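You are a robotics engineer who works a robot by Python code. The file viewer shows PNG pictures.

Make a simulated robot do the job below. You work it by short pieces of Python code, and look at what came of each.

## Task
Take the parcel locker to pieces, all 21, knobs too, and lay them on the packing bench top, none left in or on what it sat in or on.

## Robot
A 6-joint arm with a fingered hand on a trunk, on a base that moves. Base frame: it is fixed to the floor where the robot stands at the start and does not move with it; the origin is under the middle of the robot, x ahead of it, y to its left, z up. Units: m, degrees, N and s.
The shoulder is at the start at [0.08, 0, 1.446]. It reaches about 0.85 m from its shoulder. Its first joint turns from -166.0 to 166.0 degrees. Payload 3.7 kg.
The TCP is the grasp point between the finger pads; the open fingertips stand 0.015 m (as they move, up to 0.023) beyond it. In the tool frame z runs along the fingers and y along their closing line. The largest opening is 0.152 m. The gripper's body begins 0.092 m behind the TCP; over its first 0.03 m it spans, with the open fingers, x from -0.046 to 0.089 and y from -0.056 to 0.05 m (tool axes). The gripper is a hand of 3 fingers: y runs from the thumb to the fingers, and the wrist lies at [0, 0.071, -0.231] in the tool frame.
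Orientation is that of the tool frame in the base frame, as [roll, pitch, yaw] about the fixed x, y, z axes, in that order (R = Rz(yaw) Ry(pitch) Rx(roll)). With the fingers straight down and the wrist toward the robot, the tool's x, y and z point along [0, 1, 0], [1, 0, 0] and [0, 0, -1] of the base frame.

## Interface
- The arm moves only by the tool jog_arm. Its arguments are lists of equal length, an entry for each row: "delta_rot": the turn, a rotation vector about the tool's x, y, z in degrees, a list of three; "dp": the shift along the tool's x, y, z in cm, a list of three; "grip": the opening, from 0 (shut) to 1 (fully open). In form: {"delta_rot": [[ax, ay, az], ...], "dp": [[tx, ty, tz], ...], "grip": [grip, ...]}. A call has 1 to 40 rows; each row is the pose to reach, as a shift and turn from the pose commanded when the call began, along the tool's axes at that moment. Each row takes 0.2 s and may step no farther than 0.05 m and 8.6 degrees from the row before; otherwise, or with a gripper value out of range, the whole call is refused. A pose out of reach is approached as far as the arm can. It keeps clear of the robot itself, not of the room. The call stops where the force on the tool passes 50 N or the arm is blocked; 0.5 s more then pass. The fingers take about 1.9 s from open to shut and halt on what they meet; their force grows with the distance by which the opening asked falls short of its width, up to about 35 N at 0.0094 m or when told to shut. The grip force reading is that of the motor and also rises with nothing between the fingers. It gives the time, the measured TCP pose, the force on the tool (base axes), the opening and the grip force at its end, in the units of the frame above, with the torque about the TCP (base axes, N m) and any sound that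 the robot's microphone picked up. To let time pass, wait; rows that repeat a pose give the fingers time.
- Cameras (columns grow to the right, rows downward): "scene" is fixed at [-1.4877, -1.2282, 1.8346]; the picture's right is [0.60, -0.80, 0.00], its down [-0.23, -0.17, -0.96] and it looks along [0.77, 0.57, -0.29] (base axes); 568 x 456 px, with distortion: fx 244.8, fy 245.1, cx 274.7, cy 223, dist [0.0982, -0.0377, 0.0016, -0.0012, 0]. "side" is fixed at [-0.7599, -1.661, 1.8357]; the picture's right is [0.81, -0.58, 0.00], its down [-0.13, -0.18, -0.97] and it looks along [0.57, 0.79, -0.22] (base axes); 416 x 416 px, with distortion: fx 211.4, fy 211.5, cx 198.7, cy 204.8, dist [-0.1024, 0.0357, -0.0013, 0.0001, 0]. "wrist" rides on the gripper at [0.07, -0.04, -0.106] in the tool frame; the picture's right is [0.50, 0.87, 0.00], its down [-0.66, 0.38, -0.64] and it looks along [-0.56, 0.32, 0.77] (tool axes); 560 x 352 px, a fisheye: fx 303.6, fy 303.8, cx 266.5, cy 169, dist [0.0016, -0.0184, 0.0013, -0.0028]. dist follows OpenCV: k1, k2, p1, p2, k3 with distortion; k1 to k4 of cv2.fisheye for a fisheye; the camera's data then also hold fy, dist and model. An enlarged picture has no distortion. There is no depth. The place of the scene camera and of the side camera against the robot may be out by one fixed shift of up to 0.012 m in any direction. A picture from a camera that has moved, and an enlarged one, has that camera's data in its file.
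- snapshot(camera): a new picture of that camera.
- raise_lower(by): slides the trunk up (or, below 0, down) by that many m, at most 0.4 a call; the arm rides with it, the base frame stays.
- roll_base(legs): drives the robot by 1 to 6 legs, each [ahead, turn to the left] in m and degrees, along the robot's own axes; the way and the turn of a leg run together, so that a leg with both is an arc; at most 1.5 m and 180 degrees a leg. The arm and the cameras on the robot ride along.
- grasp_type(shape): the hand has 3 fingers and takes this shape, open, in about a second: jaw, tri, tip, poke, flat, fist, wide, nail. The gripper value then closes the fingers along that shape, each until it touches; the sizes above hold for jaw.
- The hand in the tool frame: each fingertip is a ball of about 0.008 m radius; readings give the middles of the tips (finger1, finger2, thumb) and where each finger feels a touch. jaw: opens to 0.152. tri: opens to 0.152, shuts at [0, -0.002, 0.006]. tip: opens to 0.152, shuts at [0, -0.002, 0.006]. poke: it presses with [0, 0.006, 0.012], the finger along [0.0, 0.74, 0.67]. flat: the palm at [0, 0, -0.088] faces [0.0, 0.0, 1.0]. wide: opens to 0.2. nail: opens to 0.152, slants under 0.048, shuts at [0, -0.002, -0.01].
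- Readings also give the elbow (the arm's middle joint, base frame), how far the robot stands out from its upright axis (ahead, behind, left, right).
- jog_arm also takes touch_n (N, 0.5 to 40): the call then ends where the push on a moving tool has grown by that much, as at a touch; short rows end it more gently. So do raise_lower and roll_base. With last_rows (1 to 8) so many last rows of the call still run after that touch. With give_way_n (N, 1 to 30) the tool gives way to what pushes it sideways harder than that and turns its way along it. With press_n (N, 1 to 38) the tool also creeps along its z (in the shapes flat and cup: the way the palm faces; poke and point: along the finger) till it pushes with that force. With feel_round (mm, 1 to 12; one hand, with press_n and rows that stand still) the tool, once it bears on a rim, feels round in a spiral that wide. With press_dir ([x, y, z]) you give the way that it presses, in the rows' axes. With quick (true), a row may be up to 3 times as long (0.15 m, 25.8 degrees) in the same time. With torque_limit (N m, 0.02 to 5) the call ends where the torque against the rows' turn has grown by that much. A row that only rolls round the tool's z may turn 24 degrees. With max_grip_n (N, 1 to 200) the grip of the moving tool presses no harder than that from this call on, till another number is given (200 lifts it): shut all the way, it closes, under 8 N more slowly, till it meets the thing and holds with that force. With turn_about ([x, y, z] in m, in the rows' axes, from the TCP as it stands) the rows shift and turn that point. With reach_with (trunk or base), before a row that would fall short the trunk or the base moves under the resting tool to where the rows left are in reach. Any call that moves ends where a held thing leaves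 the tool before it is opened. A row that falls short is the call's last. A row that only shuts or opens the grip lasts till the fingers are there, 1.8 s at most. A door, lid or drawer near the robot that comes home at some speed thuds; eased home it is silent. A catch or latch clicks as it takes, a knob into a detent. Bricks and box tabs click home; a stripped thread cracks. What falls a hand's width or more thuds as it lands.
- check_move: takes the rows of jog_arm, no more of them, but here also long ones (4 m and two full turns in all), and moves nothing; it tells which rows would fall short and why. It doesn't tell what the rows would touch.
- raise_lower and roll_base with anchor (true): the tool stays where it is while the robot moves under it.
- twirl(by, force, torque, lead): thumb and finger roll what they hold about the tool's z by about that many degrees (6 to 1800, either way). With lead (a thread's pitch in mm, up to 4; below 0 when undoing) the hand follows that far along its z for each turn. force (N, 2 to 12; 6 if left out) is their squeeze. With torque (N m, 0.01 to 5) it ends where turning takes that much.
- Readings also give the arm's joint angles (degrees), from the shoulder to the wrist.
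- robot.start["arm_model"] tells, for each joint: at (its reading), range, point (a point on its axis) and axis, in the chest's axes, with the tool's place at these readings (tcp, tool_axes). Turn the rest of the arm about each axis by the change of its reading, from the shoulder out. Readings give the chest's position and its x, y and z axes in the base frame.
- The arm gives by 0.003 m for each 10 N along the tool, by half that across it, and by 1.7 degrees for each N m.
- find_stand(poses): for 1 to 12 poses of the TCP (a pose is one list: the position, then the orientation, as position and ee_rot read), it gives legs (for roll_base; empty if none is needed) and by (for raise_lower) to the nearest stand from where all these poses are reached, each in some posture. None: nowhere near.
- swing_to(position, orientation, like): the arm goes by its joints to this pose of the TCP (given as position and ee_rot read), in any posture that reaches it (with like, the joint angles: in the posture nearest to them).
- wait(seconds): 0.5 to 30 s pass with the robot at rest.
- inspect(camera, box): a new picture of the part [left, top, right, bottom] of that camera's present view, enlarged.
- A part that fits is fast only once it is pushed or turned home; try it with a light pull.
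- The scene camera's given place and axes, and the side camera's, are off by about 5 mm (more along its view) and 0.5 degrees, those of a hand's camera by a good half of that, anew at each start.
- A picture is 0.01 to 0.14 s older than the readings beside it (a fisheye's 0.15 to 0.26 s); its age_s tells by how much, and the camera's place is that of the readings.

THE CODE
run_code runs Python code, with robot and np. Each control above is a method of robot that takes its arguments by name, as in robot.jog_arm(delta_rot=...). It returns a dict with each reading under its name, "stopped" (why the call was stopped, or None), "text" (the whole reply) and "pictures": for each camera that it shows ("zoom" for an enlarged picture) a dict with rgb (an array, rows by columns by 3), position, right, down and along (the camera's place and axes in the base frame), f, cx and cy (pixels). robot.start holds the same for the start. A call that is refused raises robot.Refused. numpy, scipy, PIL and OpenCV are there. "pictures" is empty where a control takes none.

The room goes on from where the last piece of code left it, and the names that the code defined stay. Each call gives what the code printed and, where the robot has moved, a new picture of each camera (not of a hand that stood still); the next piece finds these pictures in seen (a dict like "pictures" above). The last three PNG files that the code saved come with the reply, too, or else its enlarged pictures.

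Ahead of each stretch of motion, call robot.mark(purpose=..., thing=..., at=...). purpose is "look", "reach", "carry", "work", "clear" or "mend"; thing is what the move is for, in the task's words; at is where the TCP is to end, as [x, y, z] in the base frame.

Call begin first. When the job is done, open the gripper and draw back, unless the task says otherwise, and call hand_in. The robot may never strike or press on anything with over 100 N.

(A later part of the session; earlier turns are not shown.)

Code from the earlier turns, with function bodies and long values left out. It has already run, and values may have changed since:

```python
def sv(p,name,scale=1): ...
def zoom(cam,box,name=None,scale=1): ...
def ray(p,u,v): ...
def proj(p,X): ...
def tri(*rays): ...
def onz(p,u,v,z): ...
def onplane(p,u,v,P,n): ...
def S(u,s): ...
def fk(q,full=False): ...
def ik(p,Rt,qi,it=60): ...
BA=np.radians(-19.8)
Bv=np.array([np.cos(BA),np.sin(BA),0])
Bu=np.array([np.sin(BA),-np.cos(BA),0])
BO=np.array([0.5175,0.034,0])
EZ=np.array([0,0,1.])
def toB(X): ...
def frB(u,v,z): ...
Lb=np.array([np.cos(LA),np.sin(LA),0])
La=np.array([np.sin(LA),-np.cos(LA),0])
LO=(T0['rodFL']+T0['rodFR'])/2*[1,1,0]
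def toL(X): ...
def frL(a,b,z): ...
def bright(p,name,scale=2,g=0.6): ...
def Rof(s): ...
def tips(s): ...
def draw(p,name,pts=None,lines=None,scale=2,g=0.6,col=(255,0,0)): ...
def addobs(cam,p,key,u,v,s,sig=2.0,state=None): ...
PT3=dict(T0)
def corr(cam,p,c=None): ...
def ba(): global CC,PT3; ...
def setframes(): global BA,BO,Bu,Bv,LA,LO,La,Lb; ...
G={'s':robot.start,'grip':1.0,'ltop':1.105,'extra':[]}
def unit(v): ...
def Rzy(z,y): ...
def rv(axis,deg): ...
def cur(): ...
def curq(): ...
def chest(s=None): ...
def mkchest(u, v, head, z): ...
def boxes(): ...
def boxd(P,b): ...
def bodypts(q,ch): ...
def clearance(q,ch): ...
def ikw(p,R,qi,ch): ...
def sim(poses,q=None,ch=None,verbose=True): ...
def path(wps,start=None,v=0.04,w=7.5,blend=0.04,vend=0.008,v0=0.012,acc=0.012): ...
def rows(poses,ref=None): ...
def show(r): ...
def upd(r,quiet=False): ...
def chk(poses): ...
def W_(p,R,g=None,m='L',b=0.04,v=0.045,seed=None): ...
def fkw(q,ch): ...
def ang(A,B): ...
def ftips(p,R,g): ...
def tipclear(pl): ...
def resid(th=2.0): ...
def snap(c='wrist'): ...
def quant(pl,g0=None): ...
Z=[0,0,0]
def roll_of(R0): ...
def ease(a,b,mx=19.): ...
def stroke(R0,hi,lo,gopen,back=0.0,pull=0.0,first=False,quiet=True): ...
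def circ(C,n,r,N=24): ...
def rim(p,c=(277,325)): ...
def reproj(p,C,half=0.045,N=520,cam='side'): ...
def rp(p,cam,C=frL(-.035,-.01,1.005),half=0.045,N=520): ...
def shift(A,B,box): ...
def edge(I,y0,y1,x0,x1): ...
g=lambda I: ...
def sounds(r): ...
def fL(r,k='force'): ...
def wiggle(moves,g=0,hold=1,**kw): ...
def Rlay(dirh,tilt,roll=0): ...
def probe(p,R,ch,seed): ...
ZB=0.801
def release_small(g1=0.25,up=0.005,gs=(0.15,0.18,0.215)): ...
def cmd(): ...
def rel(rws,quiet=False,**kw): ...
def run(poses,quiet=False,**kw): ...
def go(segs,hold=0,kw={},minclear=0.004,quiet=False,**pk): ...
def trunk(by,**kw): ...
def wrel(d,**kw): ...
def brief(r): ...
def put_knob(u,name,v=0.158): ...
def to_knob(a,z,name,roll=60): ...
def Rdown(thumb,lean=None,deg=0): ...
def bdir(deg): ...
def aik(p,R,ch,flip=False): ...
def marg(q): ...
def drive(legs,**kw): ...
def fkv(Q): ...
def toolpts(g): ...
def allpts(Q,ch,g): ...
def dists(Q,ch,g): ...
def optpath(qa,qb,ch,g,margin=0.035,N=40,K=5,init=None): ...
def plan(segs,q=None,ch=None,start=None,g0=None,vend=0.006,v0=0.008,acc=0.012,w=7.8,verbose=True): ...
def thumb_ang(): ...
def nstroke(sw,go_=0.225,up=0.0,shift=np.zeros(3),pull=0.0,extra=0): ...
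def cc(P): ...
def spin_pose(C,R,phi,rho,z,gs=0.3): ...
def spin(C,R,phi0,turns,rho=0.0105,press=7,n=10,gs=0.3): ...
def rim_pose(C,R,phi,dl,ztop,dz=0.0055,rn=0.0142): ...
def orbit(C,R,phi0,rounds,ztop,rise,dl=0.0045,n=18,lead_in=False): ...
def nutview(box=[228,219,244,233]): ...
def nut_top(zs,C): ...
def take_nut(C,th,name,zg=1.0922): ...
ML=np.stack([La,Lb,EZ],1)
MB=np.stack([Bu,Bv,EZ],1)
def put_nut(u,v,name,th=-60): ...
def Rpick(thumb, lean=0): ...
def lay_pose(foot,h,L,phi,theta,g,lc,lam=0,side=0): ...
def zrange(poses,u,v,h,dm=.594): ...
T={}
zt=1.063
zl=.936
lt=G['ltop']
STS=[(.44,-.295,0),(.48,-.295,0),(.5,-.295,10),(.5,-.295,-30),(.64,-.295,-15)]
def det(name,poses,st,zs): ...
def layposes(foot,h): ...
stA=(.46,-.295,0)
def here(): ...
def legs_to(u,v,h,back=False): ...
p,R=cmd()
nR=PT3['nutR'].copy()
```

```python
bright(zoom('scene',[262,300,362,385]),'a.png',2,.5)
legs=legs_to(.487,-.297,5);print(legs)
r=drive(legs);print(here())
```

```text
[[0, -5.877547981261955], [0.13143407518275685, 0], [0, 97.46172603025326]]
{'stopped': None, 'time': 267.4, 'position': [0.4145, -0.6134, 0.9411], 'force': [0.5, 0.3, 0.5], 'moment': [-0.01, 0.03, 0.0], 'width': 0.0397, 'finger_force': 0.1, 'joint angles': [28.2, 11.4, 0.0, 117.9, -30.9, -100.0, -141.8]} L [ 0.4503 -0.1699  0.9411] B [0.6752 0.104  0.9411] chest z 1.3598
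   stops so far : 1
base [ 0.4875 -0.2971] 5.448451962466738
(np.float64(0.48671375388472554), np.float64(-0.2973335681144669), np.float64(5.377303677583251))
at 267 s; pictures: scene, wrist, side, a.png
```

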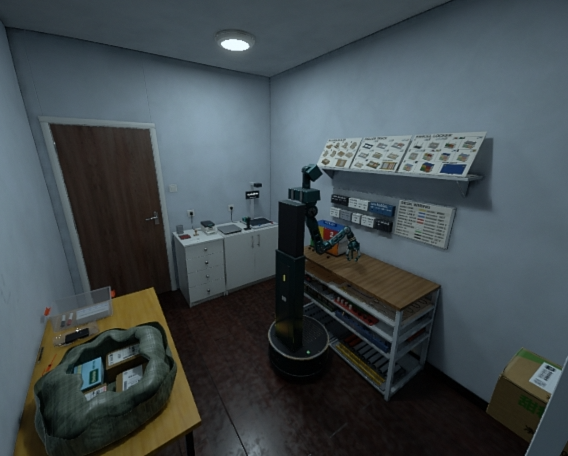

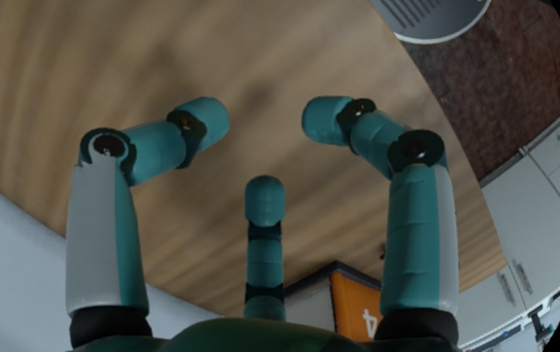

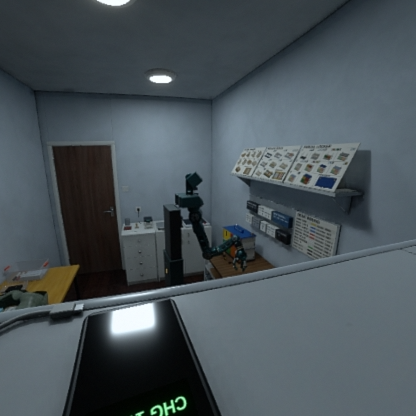

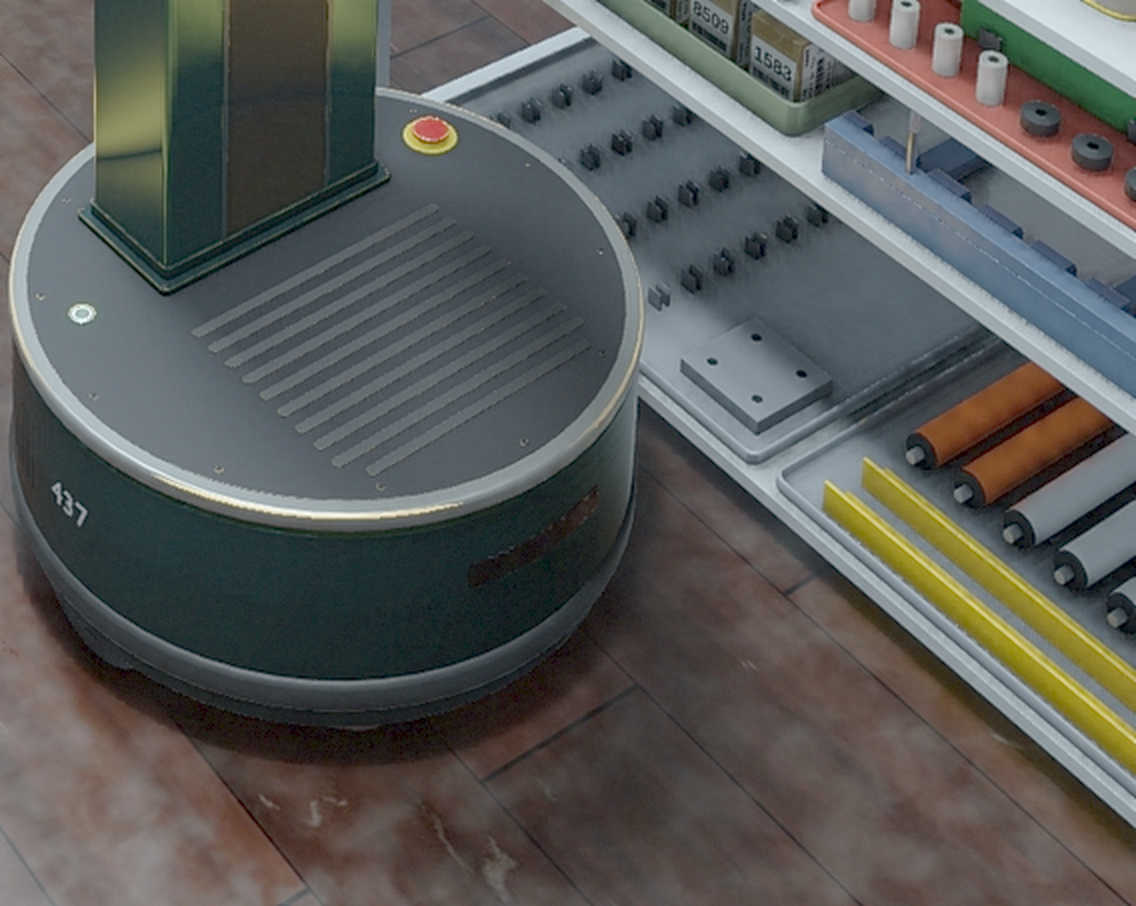

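```python
G['extra']=[b for b in G['extra'] if b[0]!='nutR']+[('nut1',BO,MB,[.238,.138,ZB],[.268,.168,ZB+.015])]
nR=frL(.148,.1455,1.0895)
for th in range(-60,5,10):
    q,d=aik(nR,Rdown(bdir(th)),chest());print(th,round(d,3),None if q is None else (q.round(0),clearance(q,chest())))
RN=Rdown(bdir(-48))
r=go([W_(nR+0.03*EZ,RN,0.32,'O')],hold=2)
w=snap();draw(corr('wrist',w),'a.png',np.vstack([tips(r),nR-.0025*EZ]))
bright(zoom('side',[236,220,260,244]),'b.png',2.5)
```

```text
-60 0.607 (array([ -13.,   79.,   16.,  -39.,  -87., -102.]), (0.049, 'hand/wallbox'))
-50 0.595 (array([ -13.,   70.,   36.,  -37.,  -90., -117.]), (0.046, 'hand/wallbox'))
-40 0.584 (array([ -12.,   66.,   45.,  -33.,  -88., -128.]), (0.043, 'hand/wallbox'))
-30 0.574 (array([ -12.,   64.,   52.,  -28.,  -86., -138.]), (0.041, 'hand/wallbox'))
-20 0.566 (array([ -11.,   62.,   56.,  -22.,  -84., -148.]), (0.039, 'hand/wallbox'))
-10 0.56 (array([ -10.,   60.,   59.,  -16.,  -83., -158.]), (0.038, 'hand/wallbox'))
0 0.556 (array([  -9.,   59.,   61.,   -9.,  -82., -168.]), (0.029, 'cam/wallbox'))
{'n': 14, 'err': 0.0, 'margin': array([137.,  52.,  31., 128.,   5.,  30.]), 'clear': (0.046, 'hand/wallbox', 13), 'free': (0.03, 'tip/locker', 13), 'minq5': 92, 'qend': array([ -13.,   72.,   40.,  -36.,  -92., -122.])}
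{'stopped': None, 'time': 270.9, 'position': [0.7935, -0.3993, 1.1182], 'force': [-0.5, 0.1, 0.6], 'moment': [0.02, 0.0, 0.01], 'width': 0.0482, 'finger_force': 0.0, 'joint angles': [-13.2, 71.0, 0.0, 41.4, -36.4, -93.1, -121.8]} L [0.1472 0.1425 1.1182] B [0.3456 0.3883 1.1182] chest z 1.3598
   mean force : [0.24, 0.35, -0.15]
   joints allow a turn about the tool's z of : [10.0, -50.0]
   stops so far : 1
at 271 s; pictures: scene, wrist, side, a.png, b.png
```

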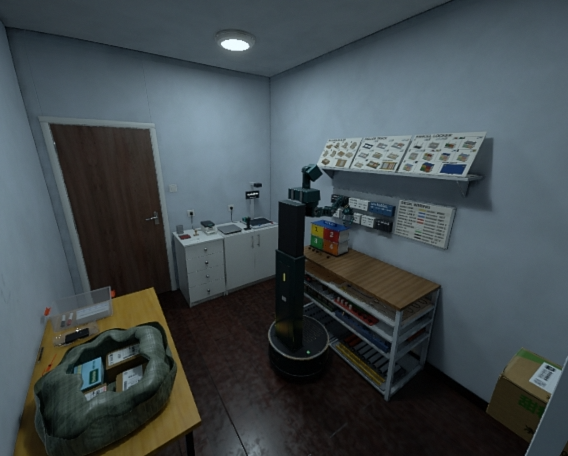

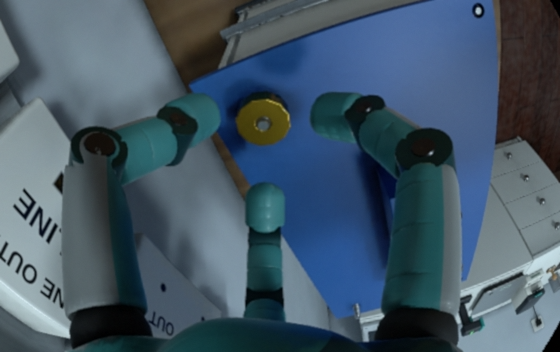

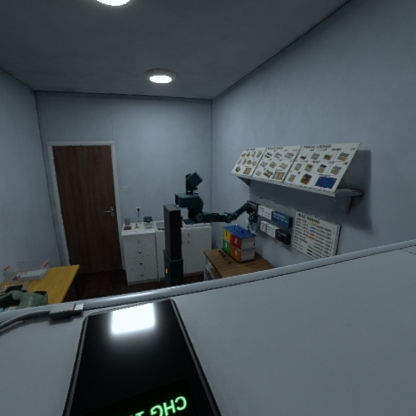

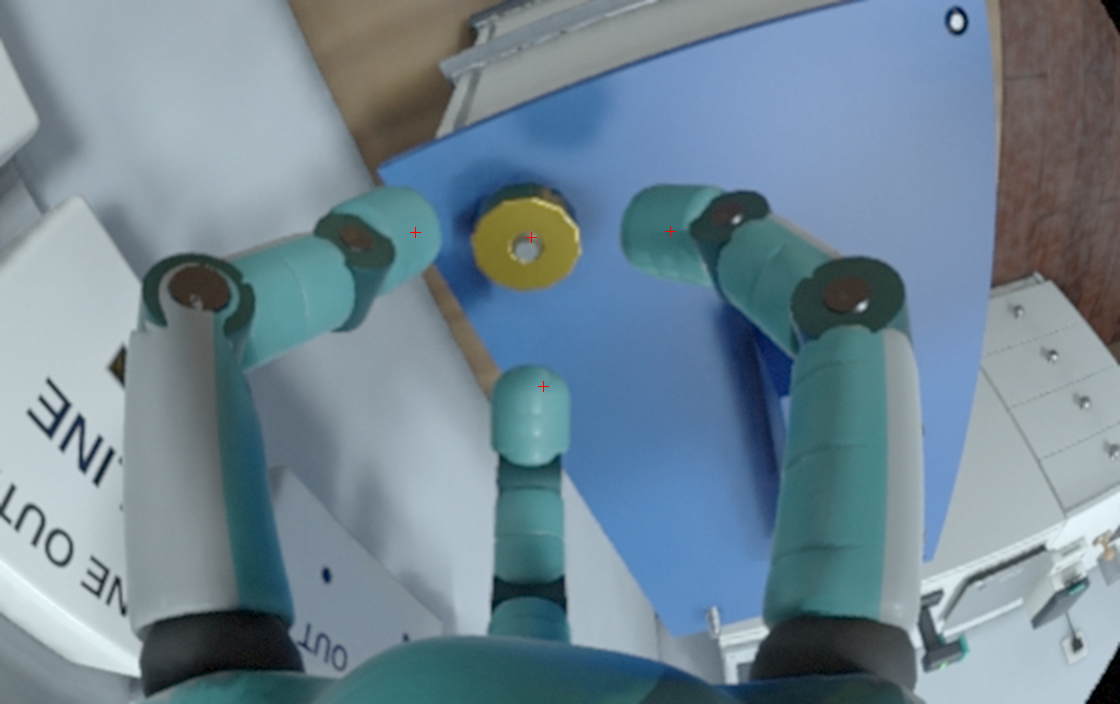

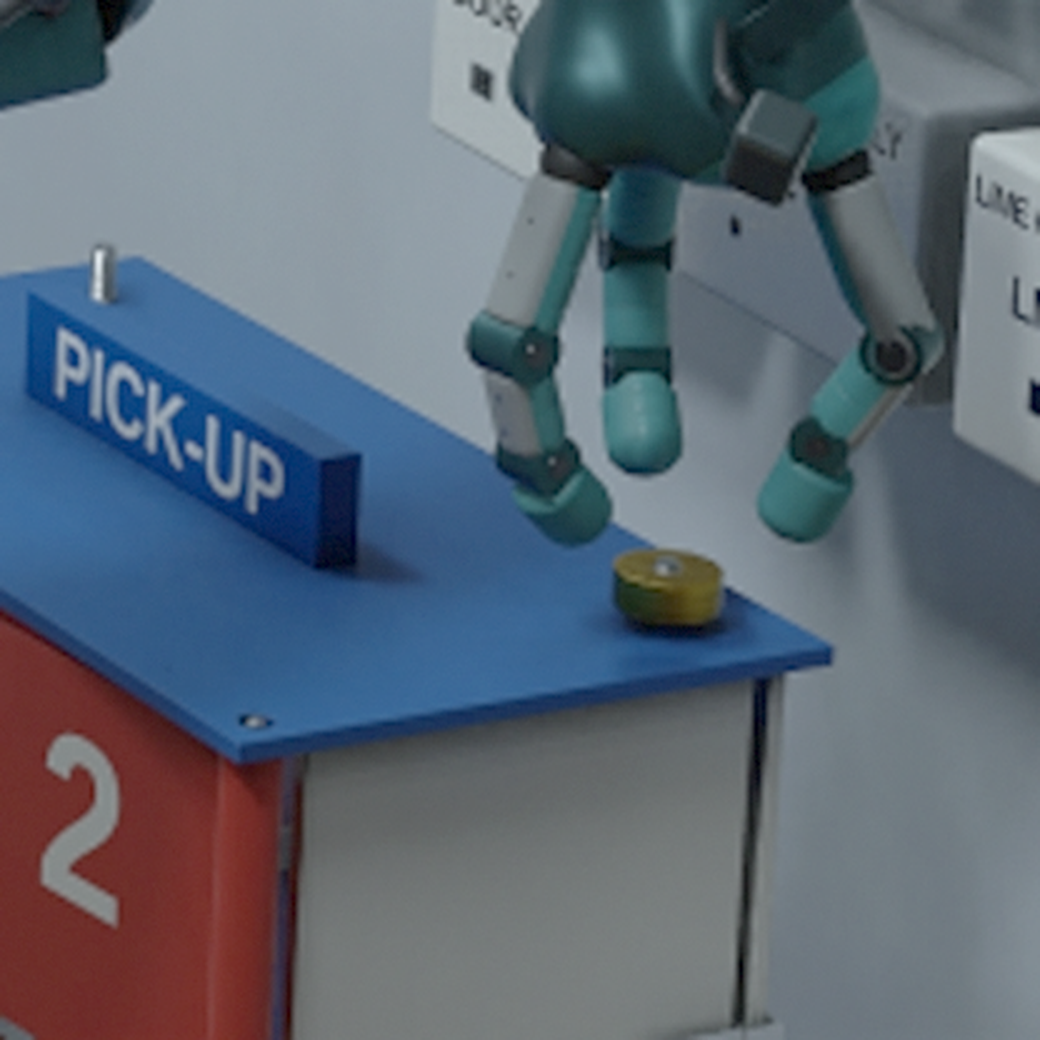

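```python
X=onz(corr('wrist',w),S(526,2),S(244,2),1.0868);print(toL(X),toL(onz(corr('wrist',w),S(956,2),S(21,2),1.071)))
nR=(0.5*X+0.5*nR)*[1,1,0]+1.0893*EZ
r=go([W_(nR,RN,v=.012)],quiet=True);brief(r)
robot.mark(purpose='work',thing='right nut',at=nR.tolist())
r=rel([(Z,Z,0)],quiet=True,max_grip_n=25);brief(r)
r=rel([(Z,[0,0,x],0) for x in ease(0,-42,15)],quiet=True,torque_limit=0.8);brief(r);print(r['touch'])
p,R=cur();c=cc(r['touch']);NR=(p+R@np.r_[c,0])*[1,1,0];print(toL(NR))
NR=0.5*NR+0.5*nR*[1,1,0];RS=Rdown(bdir(-20))
rel([(Z,Z,0.24)],quiet=True);p,R=cmd()
st0=rim_pose(NR,RS,160,-0.004,1.0865)
r=go([W_(p+0.021*EZ,R,0.24,b=.008,v=.015),W_(st0+0.016*EZ,RS,0.0,b=.006,v=.012),W_(st0,RS,0.0,v=.008)],quiet=True);brief(r)
r=orbit(NR,RS,160,2,1.0865,0.0013,lead_in=True)
zs=nutview([236,220,260,244])
```

```text
[0.1463 0.1476 1.0868] [0.1657 0.0046 1.071 ]
None 271.8 L [0.1465 0.1471 1.091 ] F [-0.3708  0.6265 -0.7   ] M [-0.0366  0.0214  0.02  ] w 0.0482 0.1 []
None 273.5 L [0.1469 0.1467 1.0905] F [ 1.6006 -2.1652  0.1   ] M [-0.053  -0.0345  0.    ] w 0.0239 17.8 []
None 275.1 L [0.1471 0.148  1.0905] F [-0.2832  1.4764  0.    ] M [-0.0366  0.0214 -0.06  ] w 0.0238 17.7 []
[[0.0117, 0.0089, 0.0064], [-0.0142, 0.0084, 0.0053], [-0.001, -0.0118, 0.0058]]
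[0.1455 0.1457 0.    ]
None 279.0 L [0.1303 0.112  1.0926] F [0.3616 0.1981 0.3   ] M [-0.0387 -0.0101 -0.02  ] w 0.0 24.9 []
None 286.7 L [0.1337 0.1206 1.0991] F [-4.6645 -5.873   4.2   ] M [-0.032   0.0433  0.    ] w 0.0 25.0 []
None
at 287 s; pictures: scene, wrist, side, a.png, b.png
```

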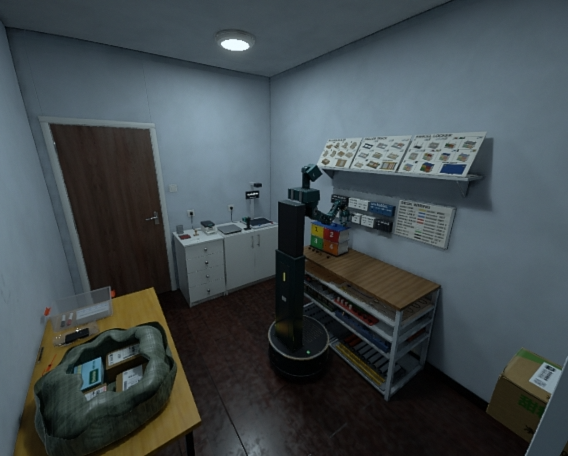

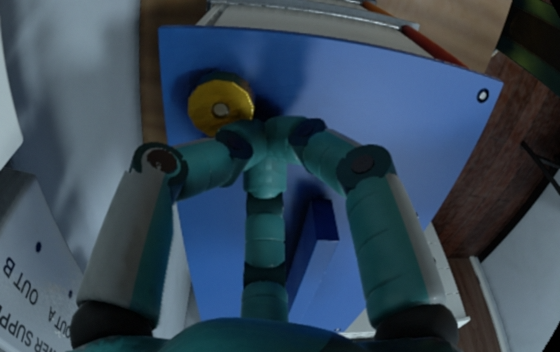

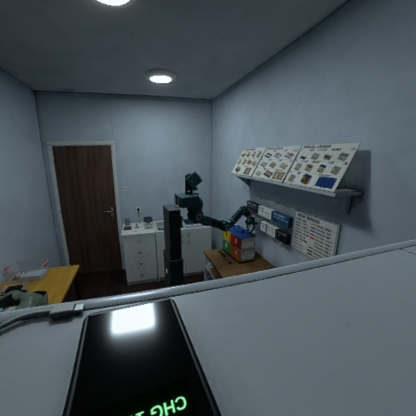

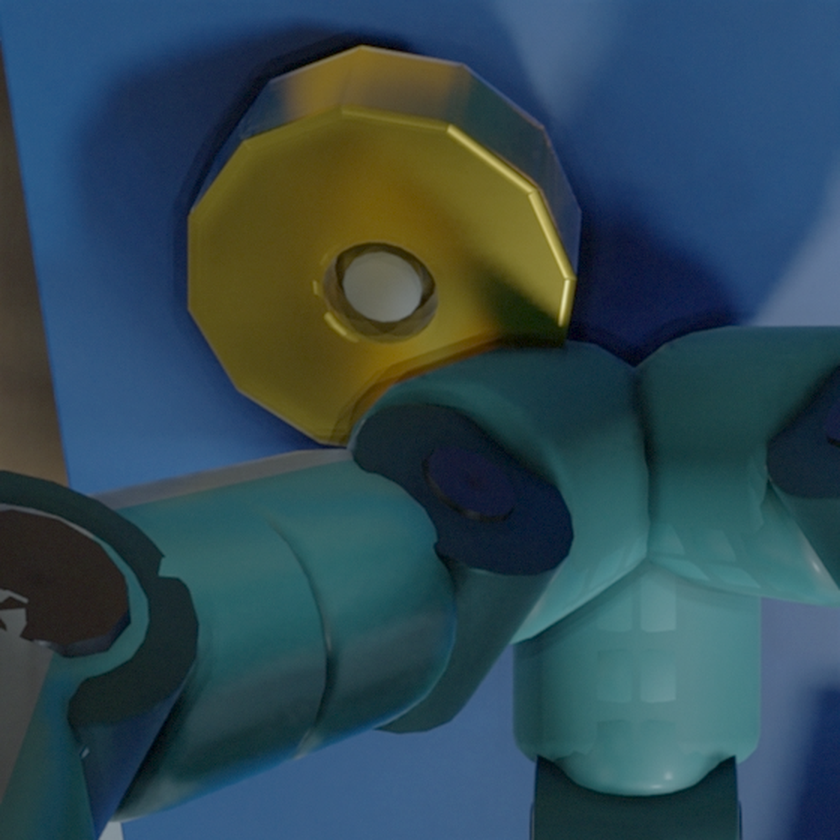

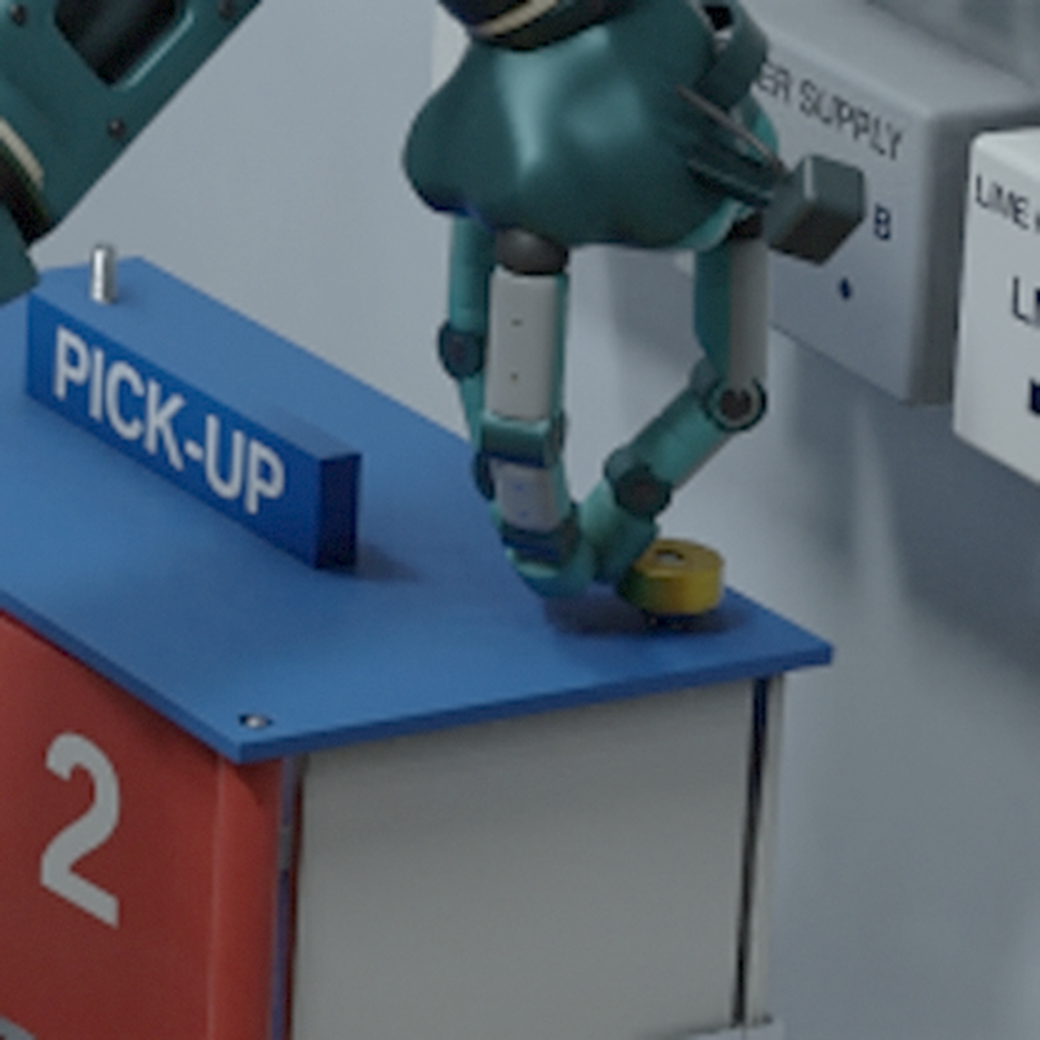

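```python
r=orbit(NR,RS,160,4/3,1.0898,0.0012,dl=0.004)
zs=nutview([236,220,260,244]);bright(zoom('wrist',[200,70,340,190]),'a.png',1.5)
```

```text
None 292.0 L [0.1744 0.1488 1.0994] F [ 2.6556 -1.062   3.    ] M [0.0042 0.0631 0.02  ] w 0.0 24.9 []
None
at 292 s; pictures: scene, wrist, side, b.png, a.png
```

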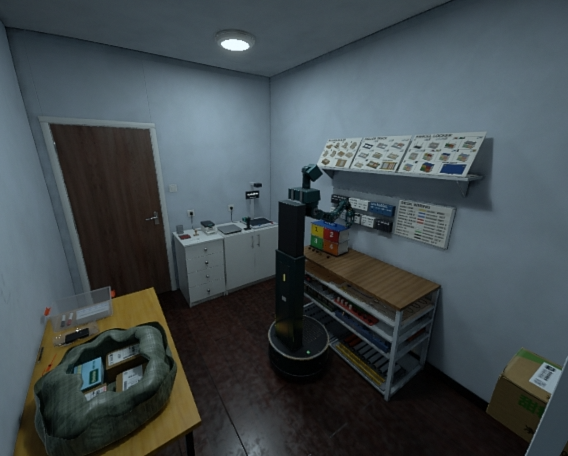

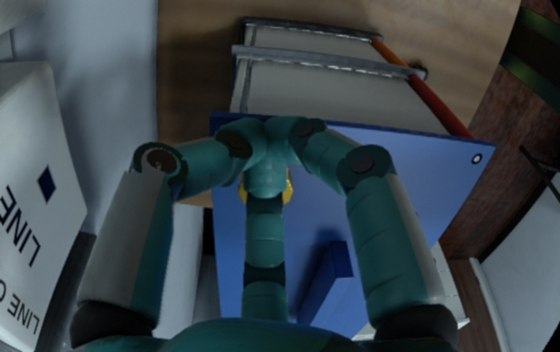

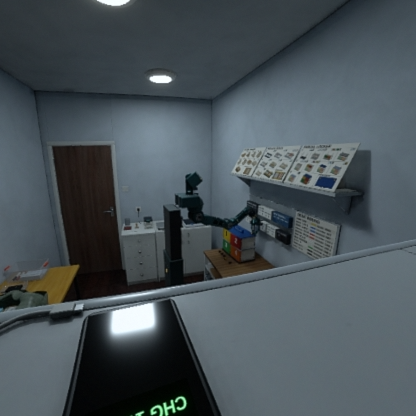

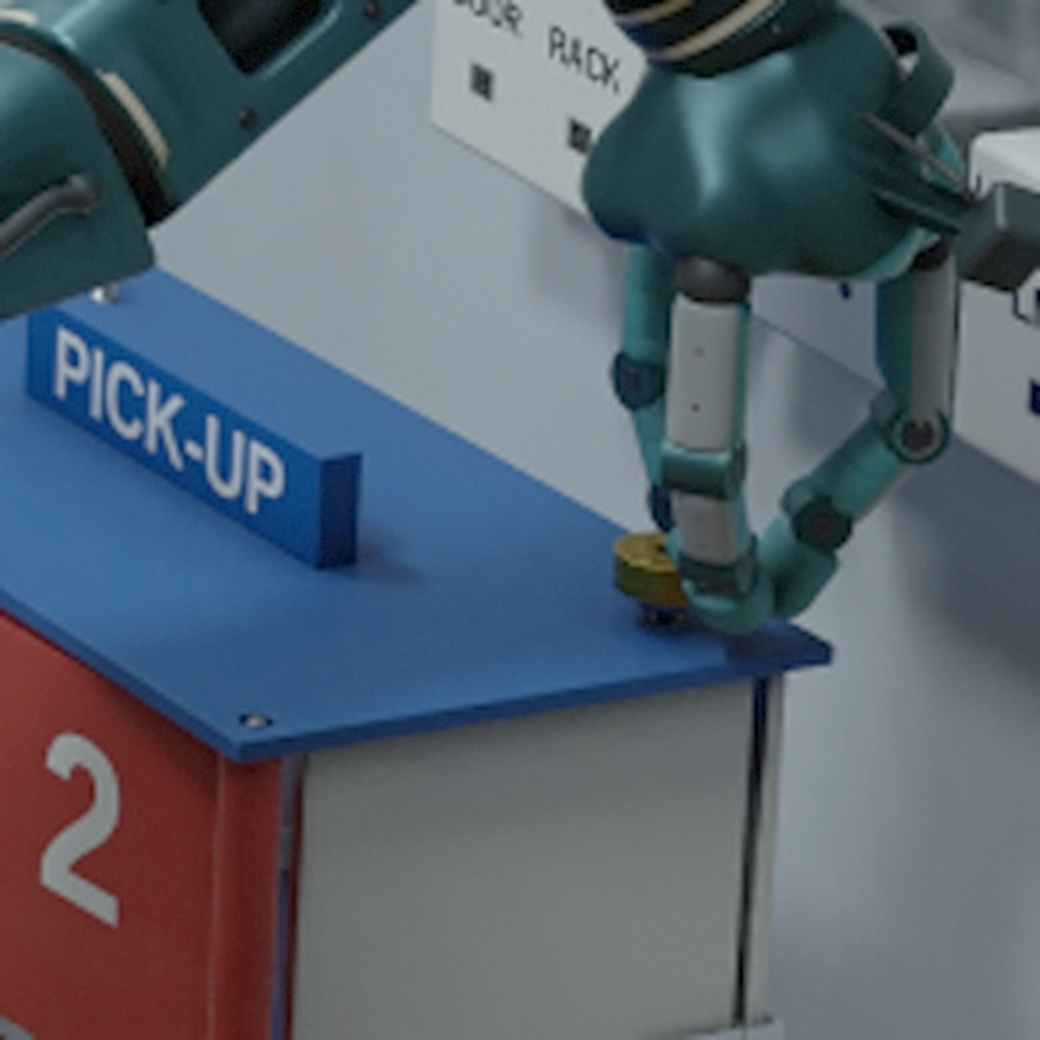

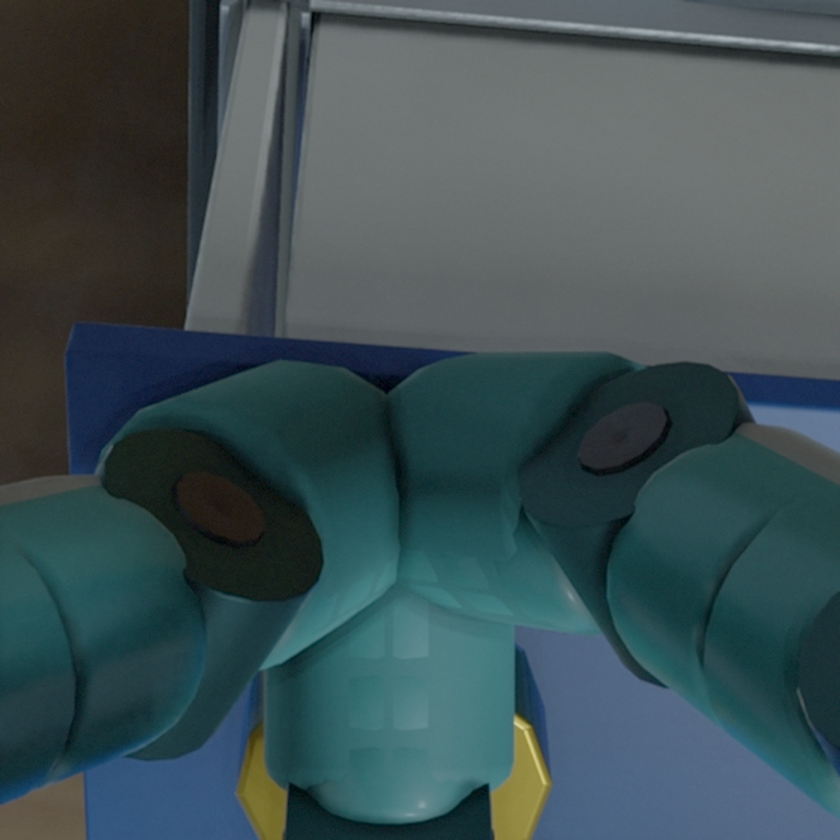

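```python
r=take_nut(NR,-42,'right nut',zg=1.0925)
if not r['stopped'] and r['width']>0.015:
    bright(zoom('side',[236,220,260,244]),'b.png',2.5)
    G['extra']+=[('rodR',LO,ML,[.143,.142,1.07],[.151,.15,1.09])]
    r=put_nut(0.305,0.158,'right nut',th=-60)
    bright(zoom('side',[212,244,240,270]),'a.png',2.5)
```

```text
None 295.0 L [0.1482 0.1488 1.0941] F [ 0.0714  0.1221 -0.4   ] M [ 0.0076 -0.029   0.03  ] w 0.047 0.0 []
None 296.9 L [0.1482 0.1488 1.0938] F [ 0.8017  2.0706 -0.6   ] M [ 0.029   0.0076 -0.04  ] w 0.024 13.7 []
[[0.0139, 0.0091, 0.0063], [-0.0119, 0.0084, 0.0052], [0.0016, -0.0109, 0.0051]]
None 298.4 L [0.1476 0.1483 1.1144] F [ 0.3455 -0.5298 -0.9   ] M [-0.029  -0.0076  0.    ] w 0.0241 20.7 []
{'n': 18, 'err': 0.0, 'margin': array([124.,  60.,  47.,  89.,   5.,   8.]), 'clear': (0.018, 'hand/door2', 17), 'free': (0.031, 'tip/rodR', 1), 'minq5': 87, 'qend': array([-29.,  20.,  77., -40., -99., -91.])}
{'stopped': None, 'time': 302.5, 'position': [0.5904, -0.2829, 0.8232], 'force': [-0.5, 0.2, -1.6], 'moment': [0.0, 0.01, 0.01], 'width': 0.0226, 'finger_force': 14.1, 'joint angles': [-29.4, 20.2, 0.0, 77.8, -40.3, -99.2, -91.8]} L [ 0.0861 -0.0834  0.8232] B [0.3047 0.1578 0.8232] chest z 1.3599
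   touch : [[0.0139, 0.009, 0.0058], [-0.0117, 0.0084, 0.0055], [0.0014, -0.0112, 0.0059]]
   joints allow a turn about the tool's z of : [30.0, -70.0]
   stops so far : 1
None 302.5 L [ 0.0861 -0.0834  0.8232] F [-0.0668 -0.5344 -1.6   ] M [-0.0097 -0.0025  0.01  ] w 0.0226 14.1 []
None 303.8 L [ 0.0861 -0.0835  0.8231] F [-0.1935 -0.0507  0.3   ] M [-0.0193 -0.0051 -0.02  ] w 0.0405 0.0 []
at 304 s; pictures: scene, wrist, side, b.png, a.png
```

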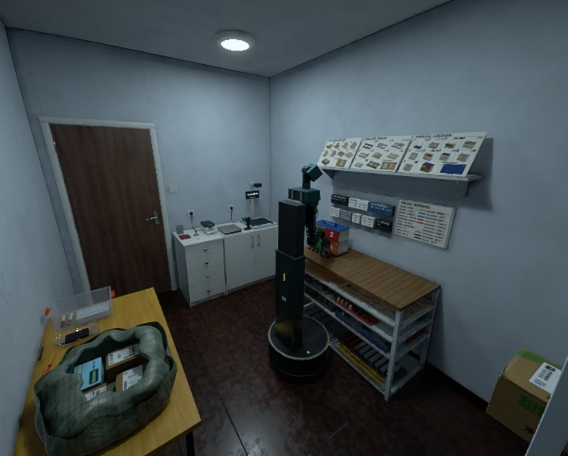

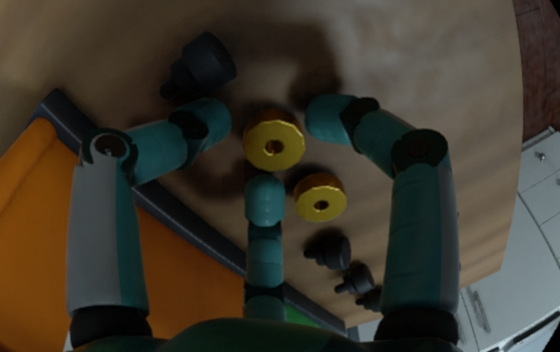

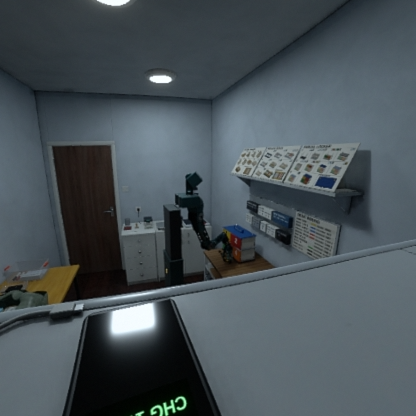

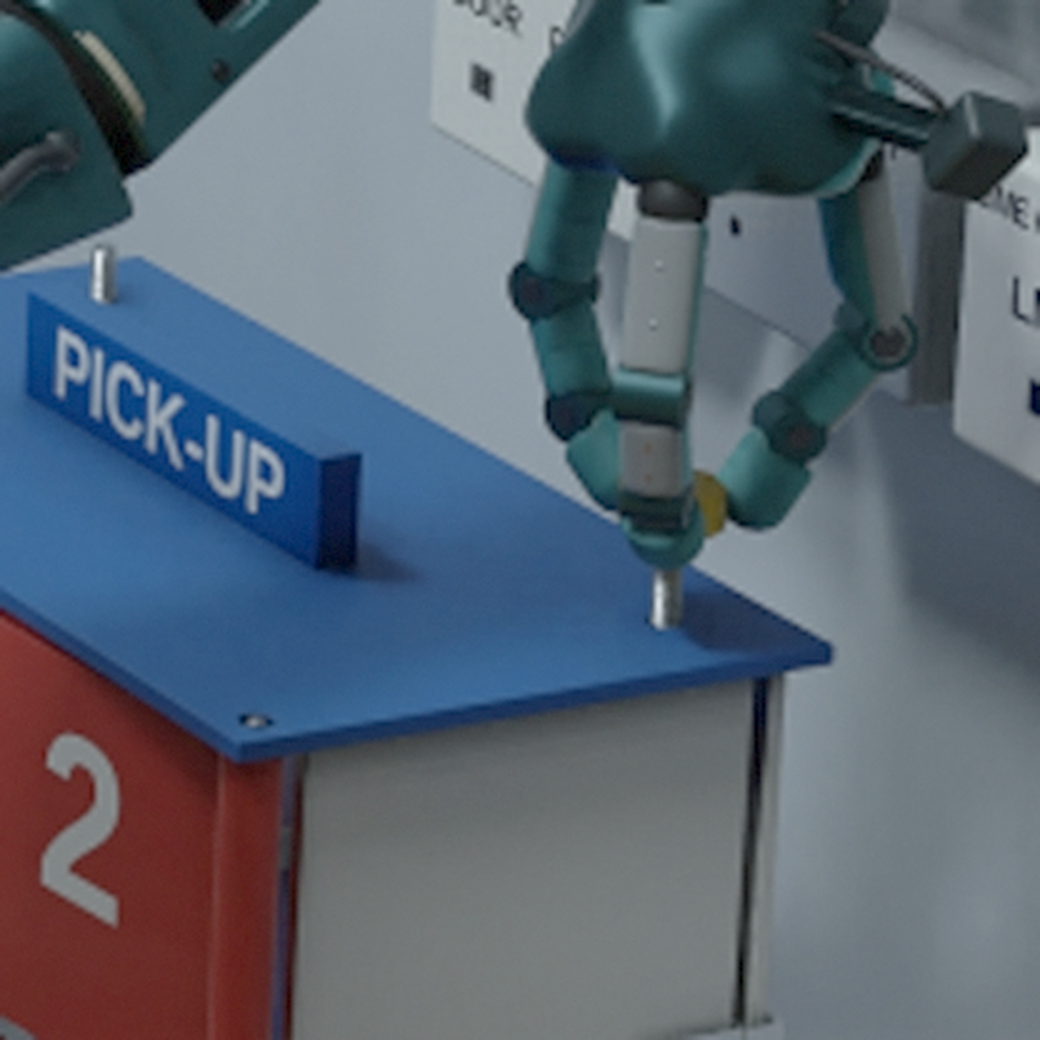

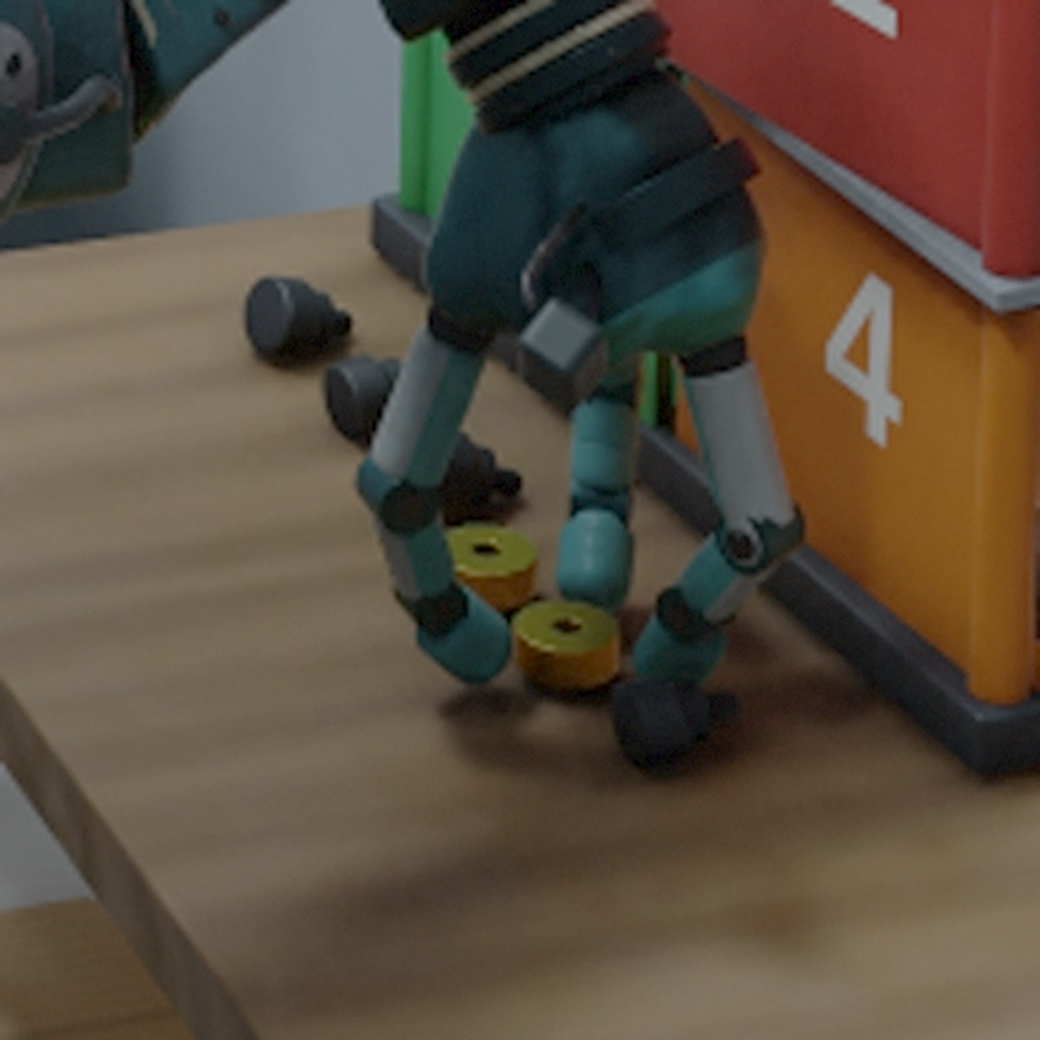

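```python
G['extra']=[('sign',LO,ML,[-.082,.073,1.07],[.082,.089,1.106]),('rodL',LO,ML,[-.156,.143,1.07],[-.148,.151,1.09]),('rodR',LO,ML,[.143,.142,1.07],[.151,.15,1.09]),('door2',LO,ML,[0,-.025,.945],[.1,0,1.07]),('smalls',BO,MB,[.08,.137,ZB],[.37,.19,ZB+.022])]
def grasp_tcp(ball_mid,R,t):   # TCP for a plate of thickness t whose mid-plane passes ball_mid
    r_=(t+0.016)/1.5;return ball_mid-R@np.array([0,-r_/4,0.006])
RR=Rpick(Lb,15);gp=grasp_tcp(frL(-.002,.0825,1.091),RR,.012)
robot.mark(purpose='reach',thing='roof',at=gp.tolist())
p,R=cmd()
r=go([W_(p+0.035*EZ,R,v=.012,b=.02),W_(gp-0.045*RR[:,2]+0.004*Lb,RR,0.3,'O',b=.02),W_(gp+0.003*Lb,RR,0.3,v=.012)],hold=1);brief(r)
w=snap();draw(corr('wrist',w),'a.png',np.vstack([tips(r)]+[PT3[k] for k in PT3 if 'sign' in k or 'roof' in k or 'rod' in k]))
bright(zoom('side',[226,216,254,242]),'b.png',2.5)
```

```text
{'n': 21, 'err': 0.0, 'margin': array([118.,  68.,  38.,  95.,   5.,  15.]), 'clear': (0.018, 'hand/door2', 0), 'free': (0.016, 'tip/sign', 16), 'minq5': 88, 'qend': array([ -19.,   52.,   79.,   -1.,  -88., -156.])}
{'stopped': None, 'time': 308.4, 'position': [0.773, -0.2431, 1.0949], 'force': [0.1, -0.7, -0.5], 'moment': [-0.01, 0.02, 0.03], 'width': 0.0461, 'finger_force': 0.1, 'joint angles': [-18.8, 51.6, 0.0, 78.6, -1.5, -87.8, -155.7]} L [0.0013 0.0831 1.0949] B [0.2056 0.3163 1.0949] chest z 1.3599
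   joints allow a turn about the tool's z of : [90.0, -10.0]
   stops so far : 1
None 308.4 L [0.0013 0.0831 1.0949] F [ 0.6518  0.274  -0.5   ] M [-0.0168 -0.0147  0.03  ] w 0.0461 0.1 []
at 308 s; pictures: scene, wrist, side, a.png, b.png
```

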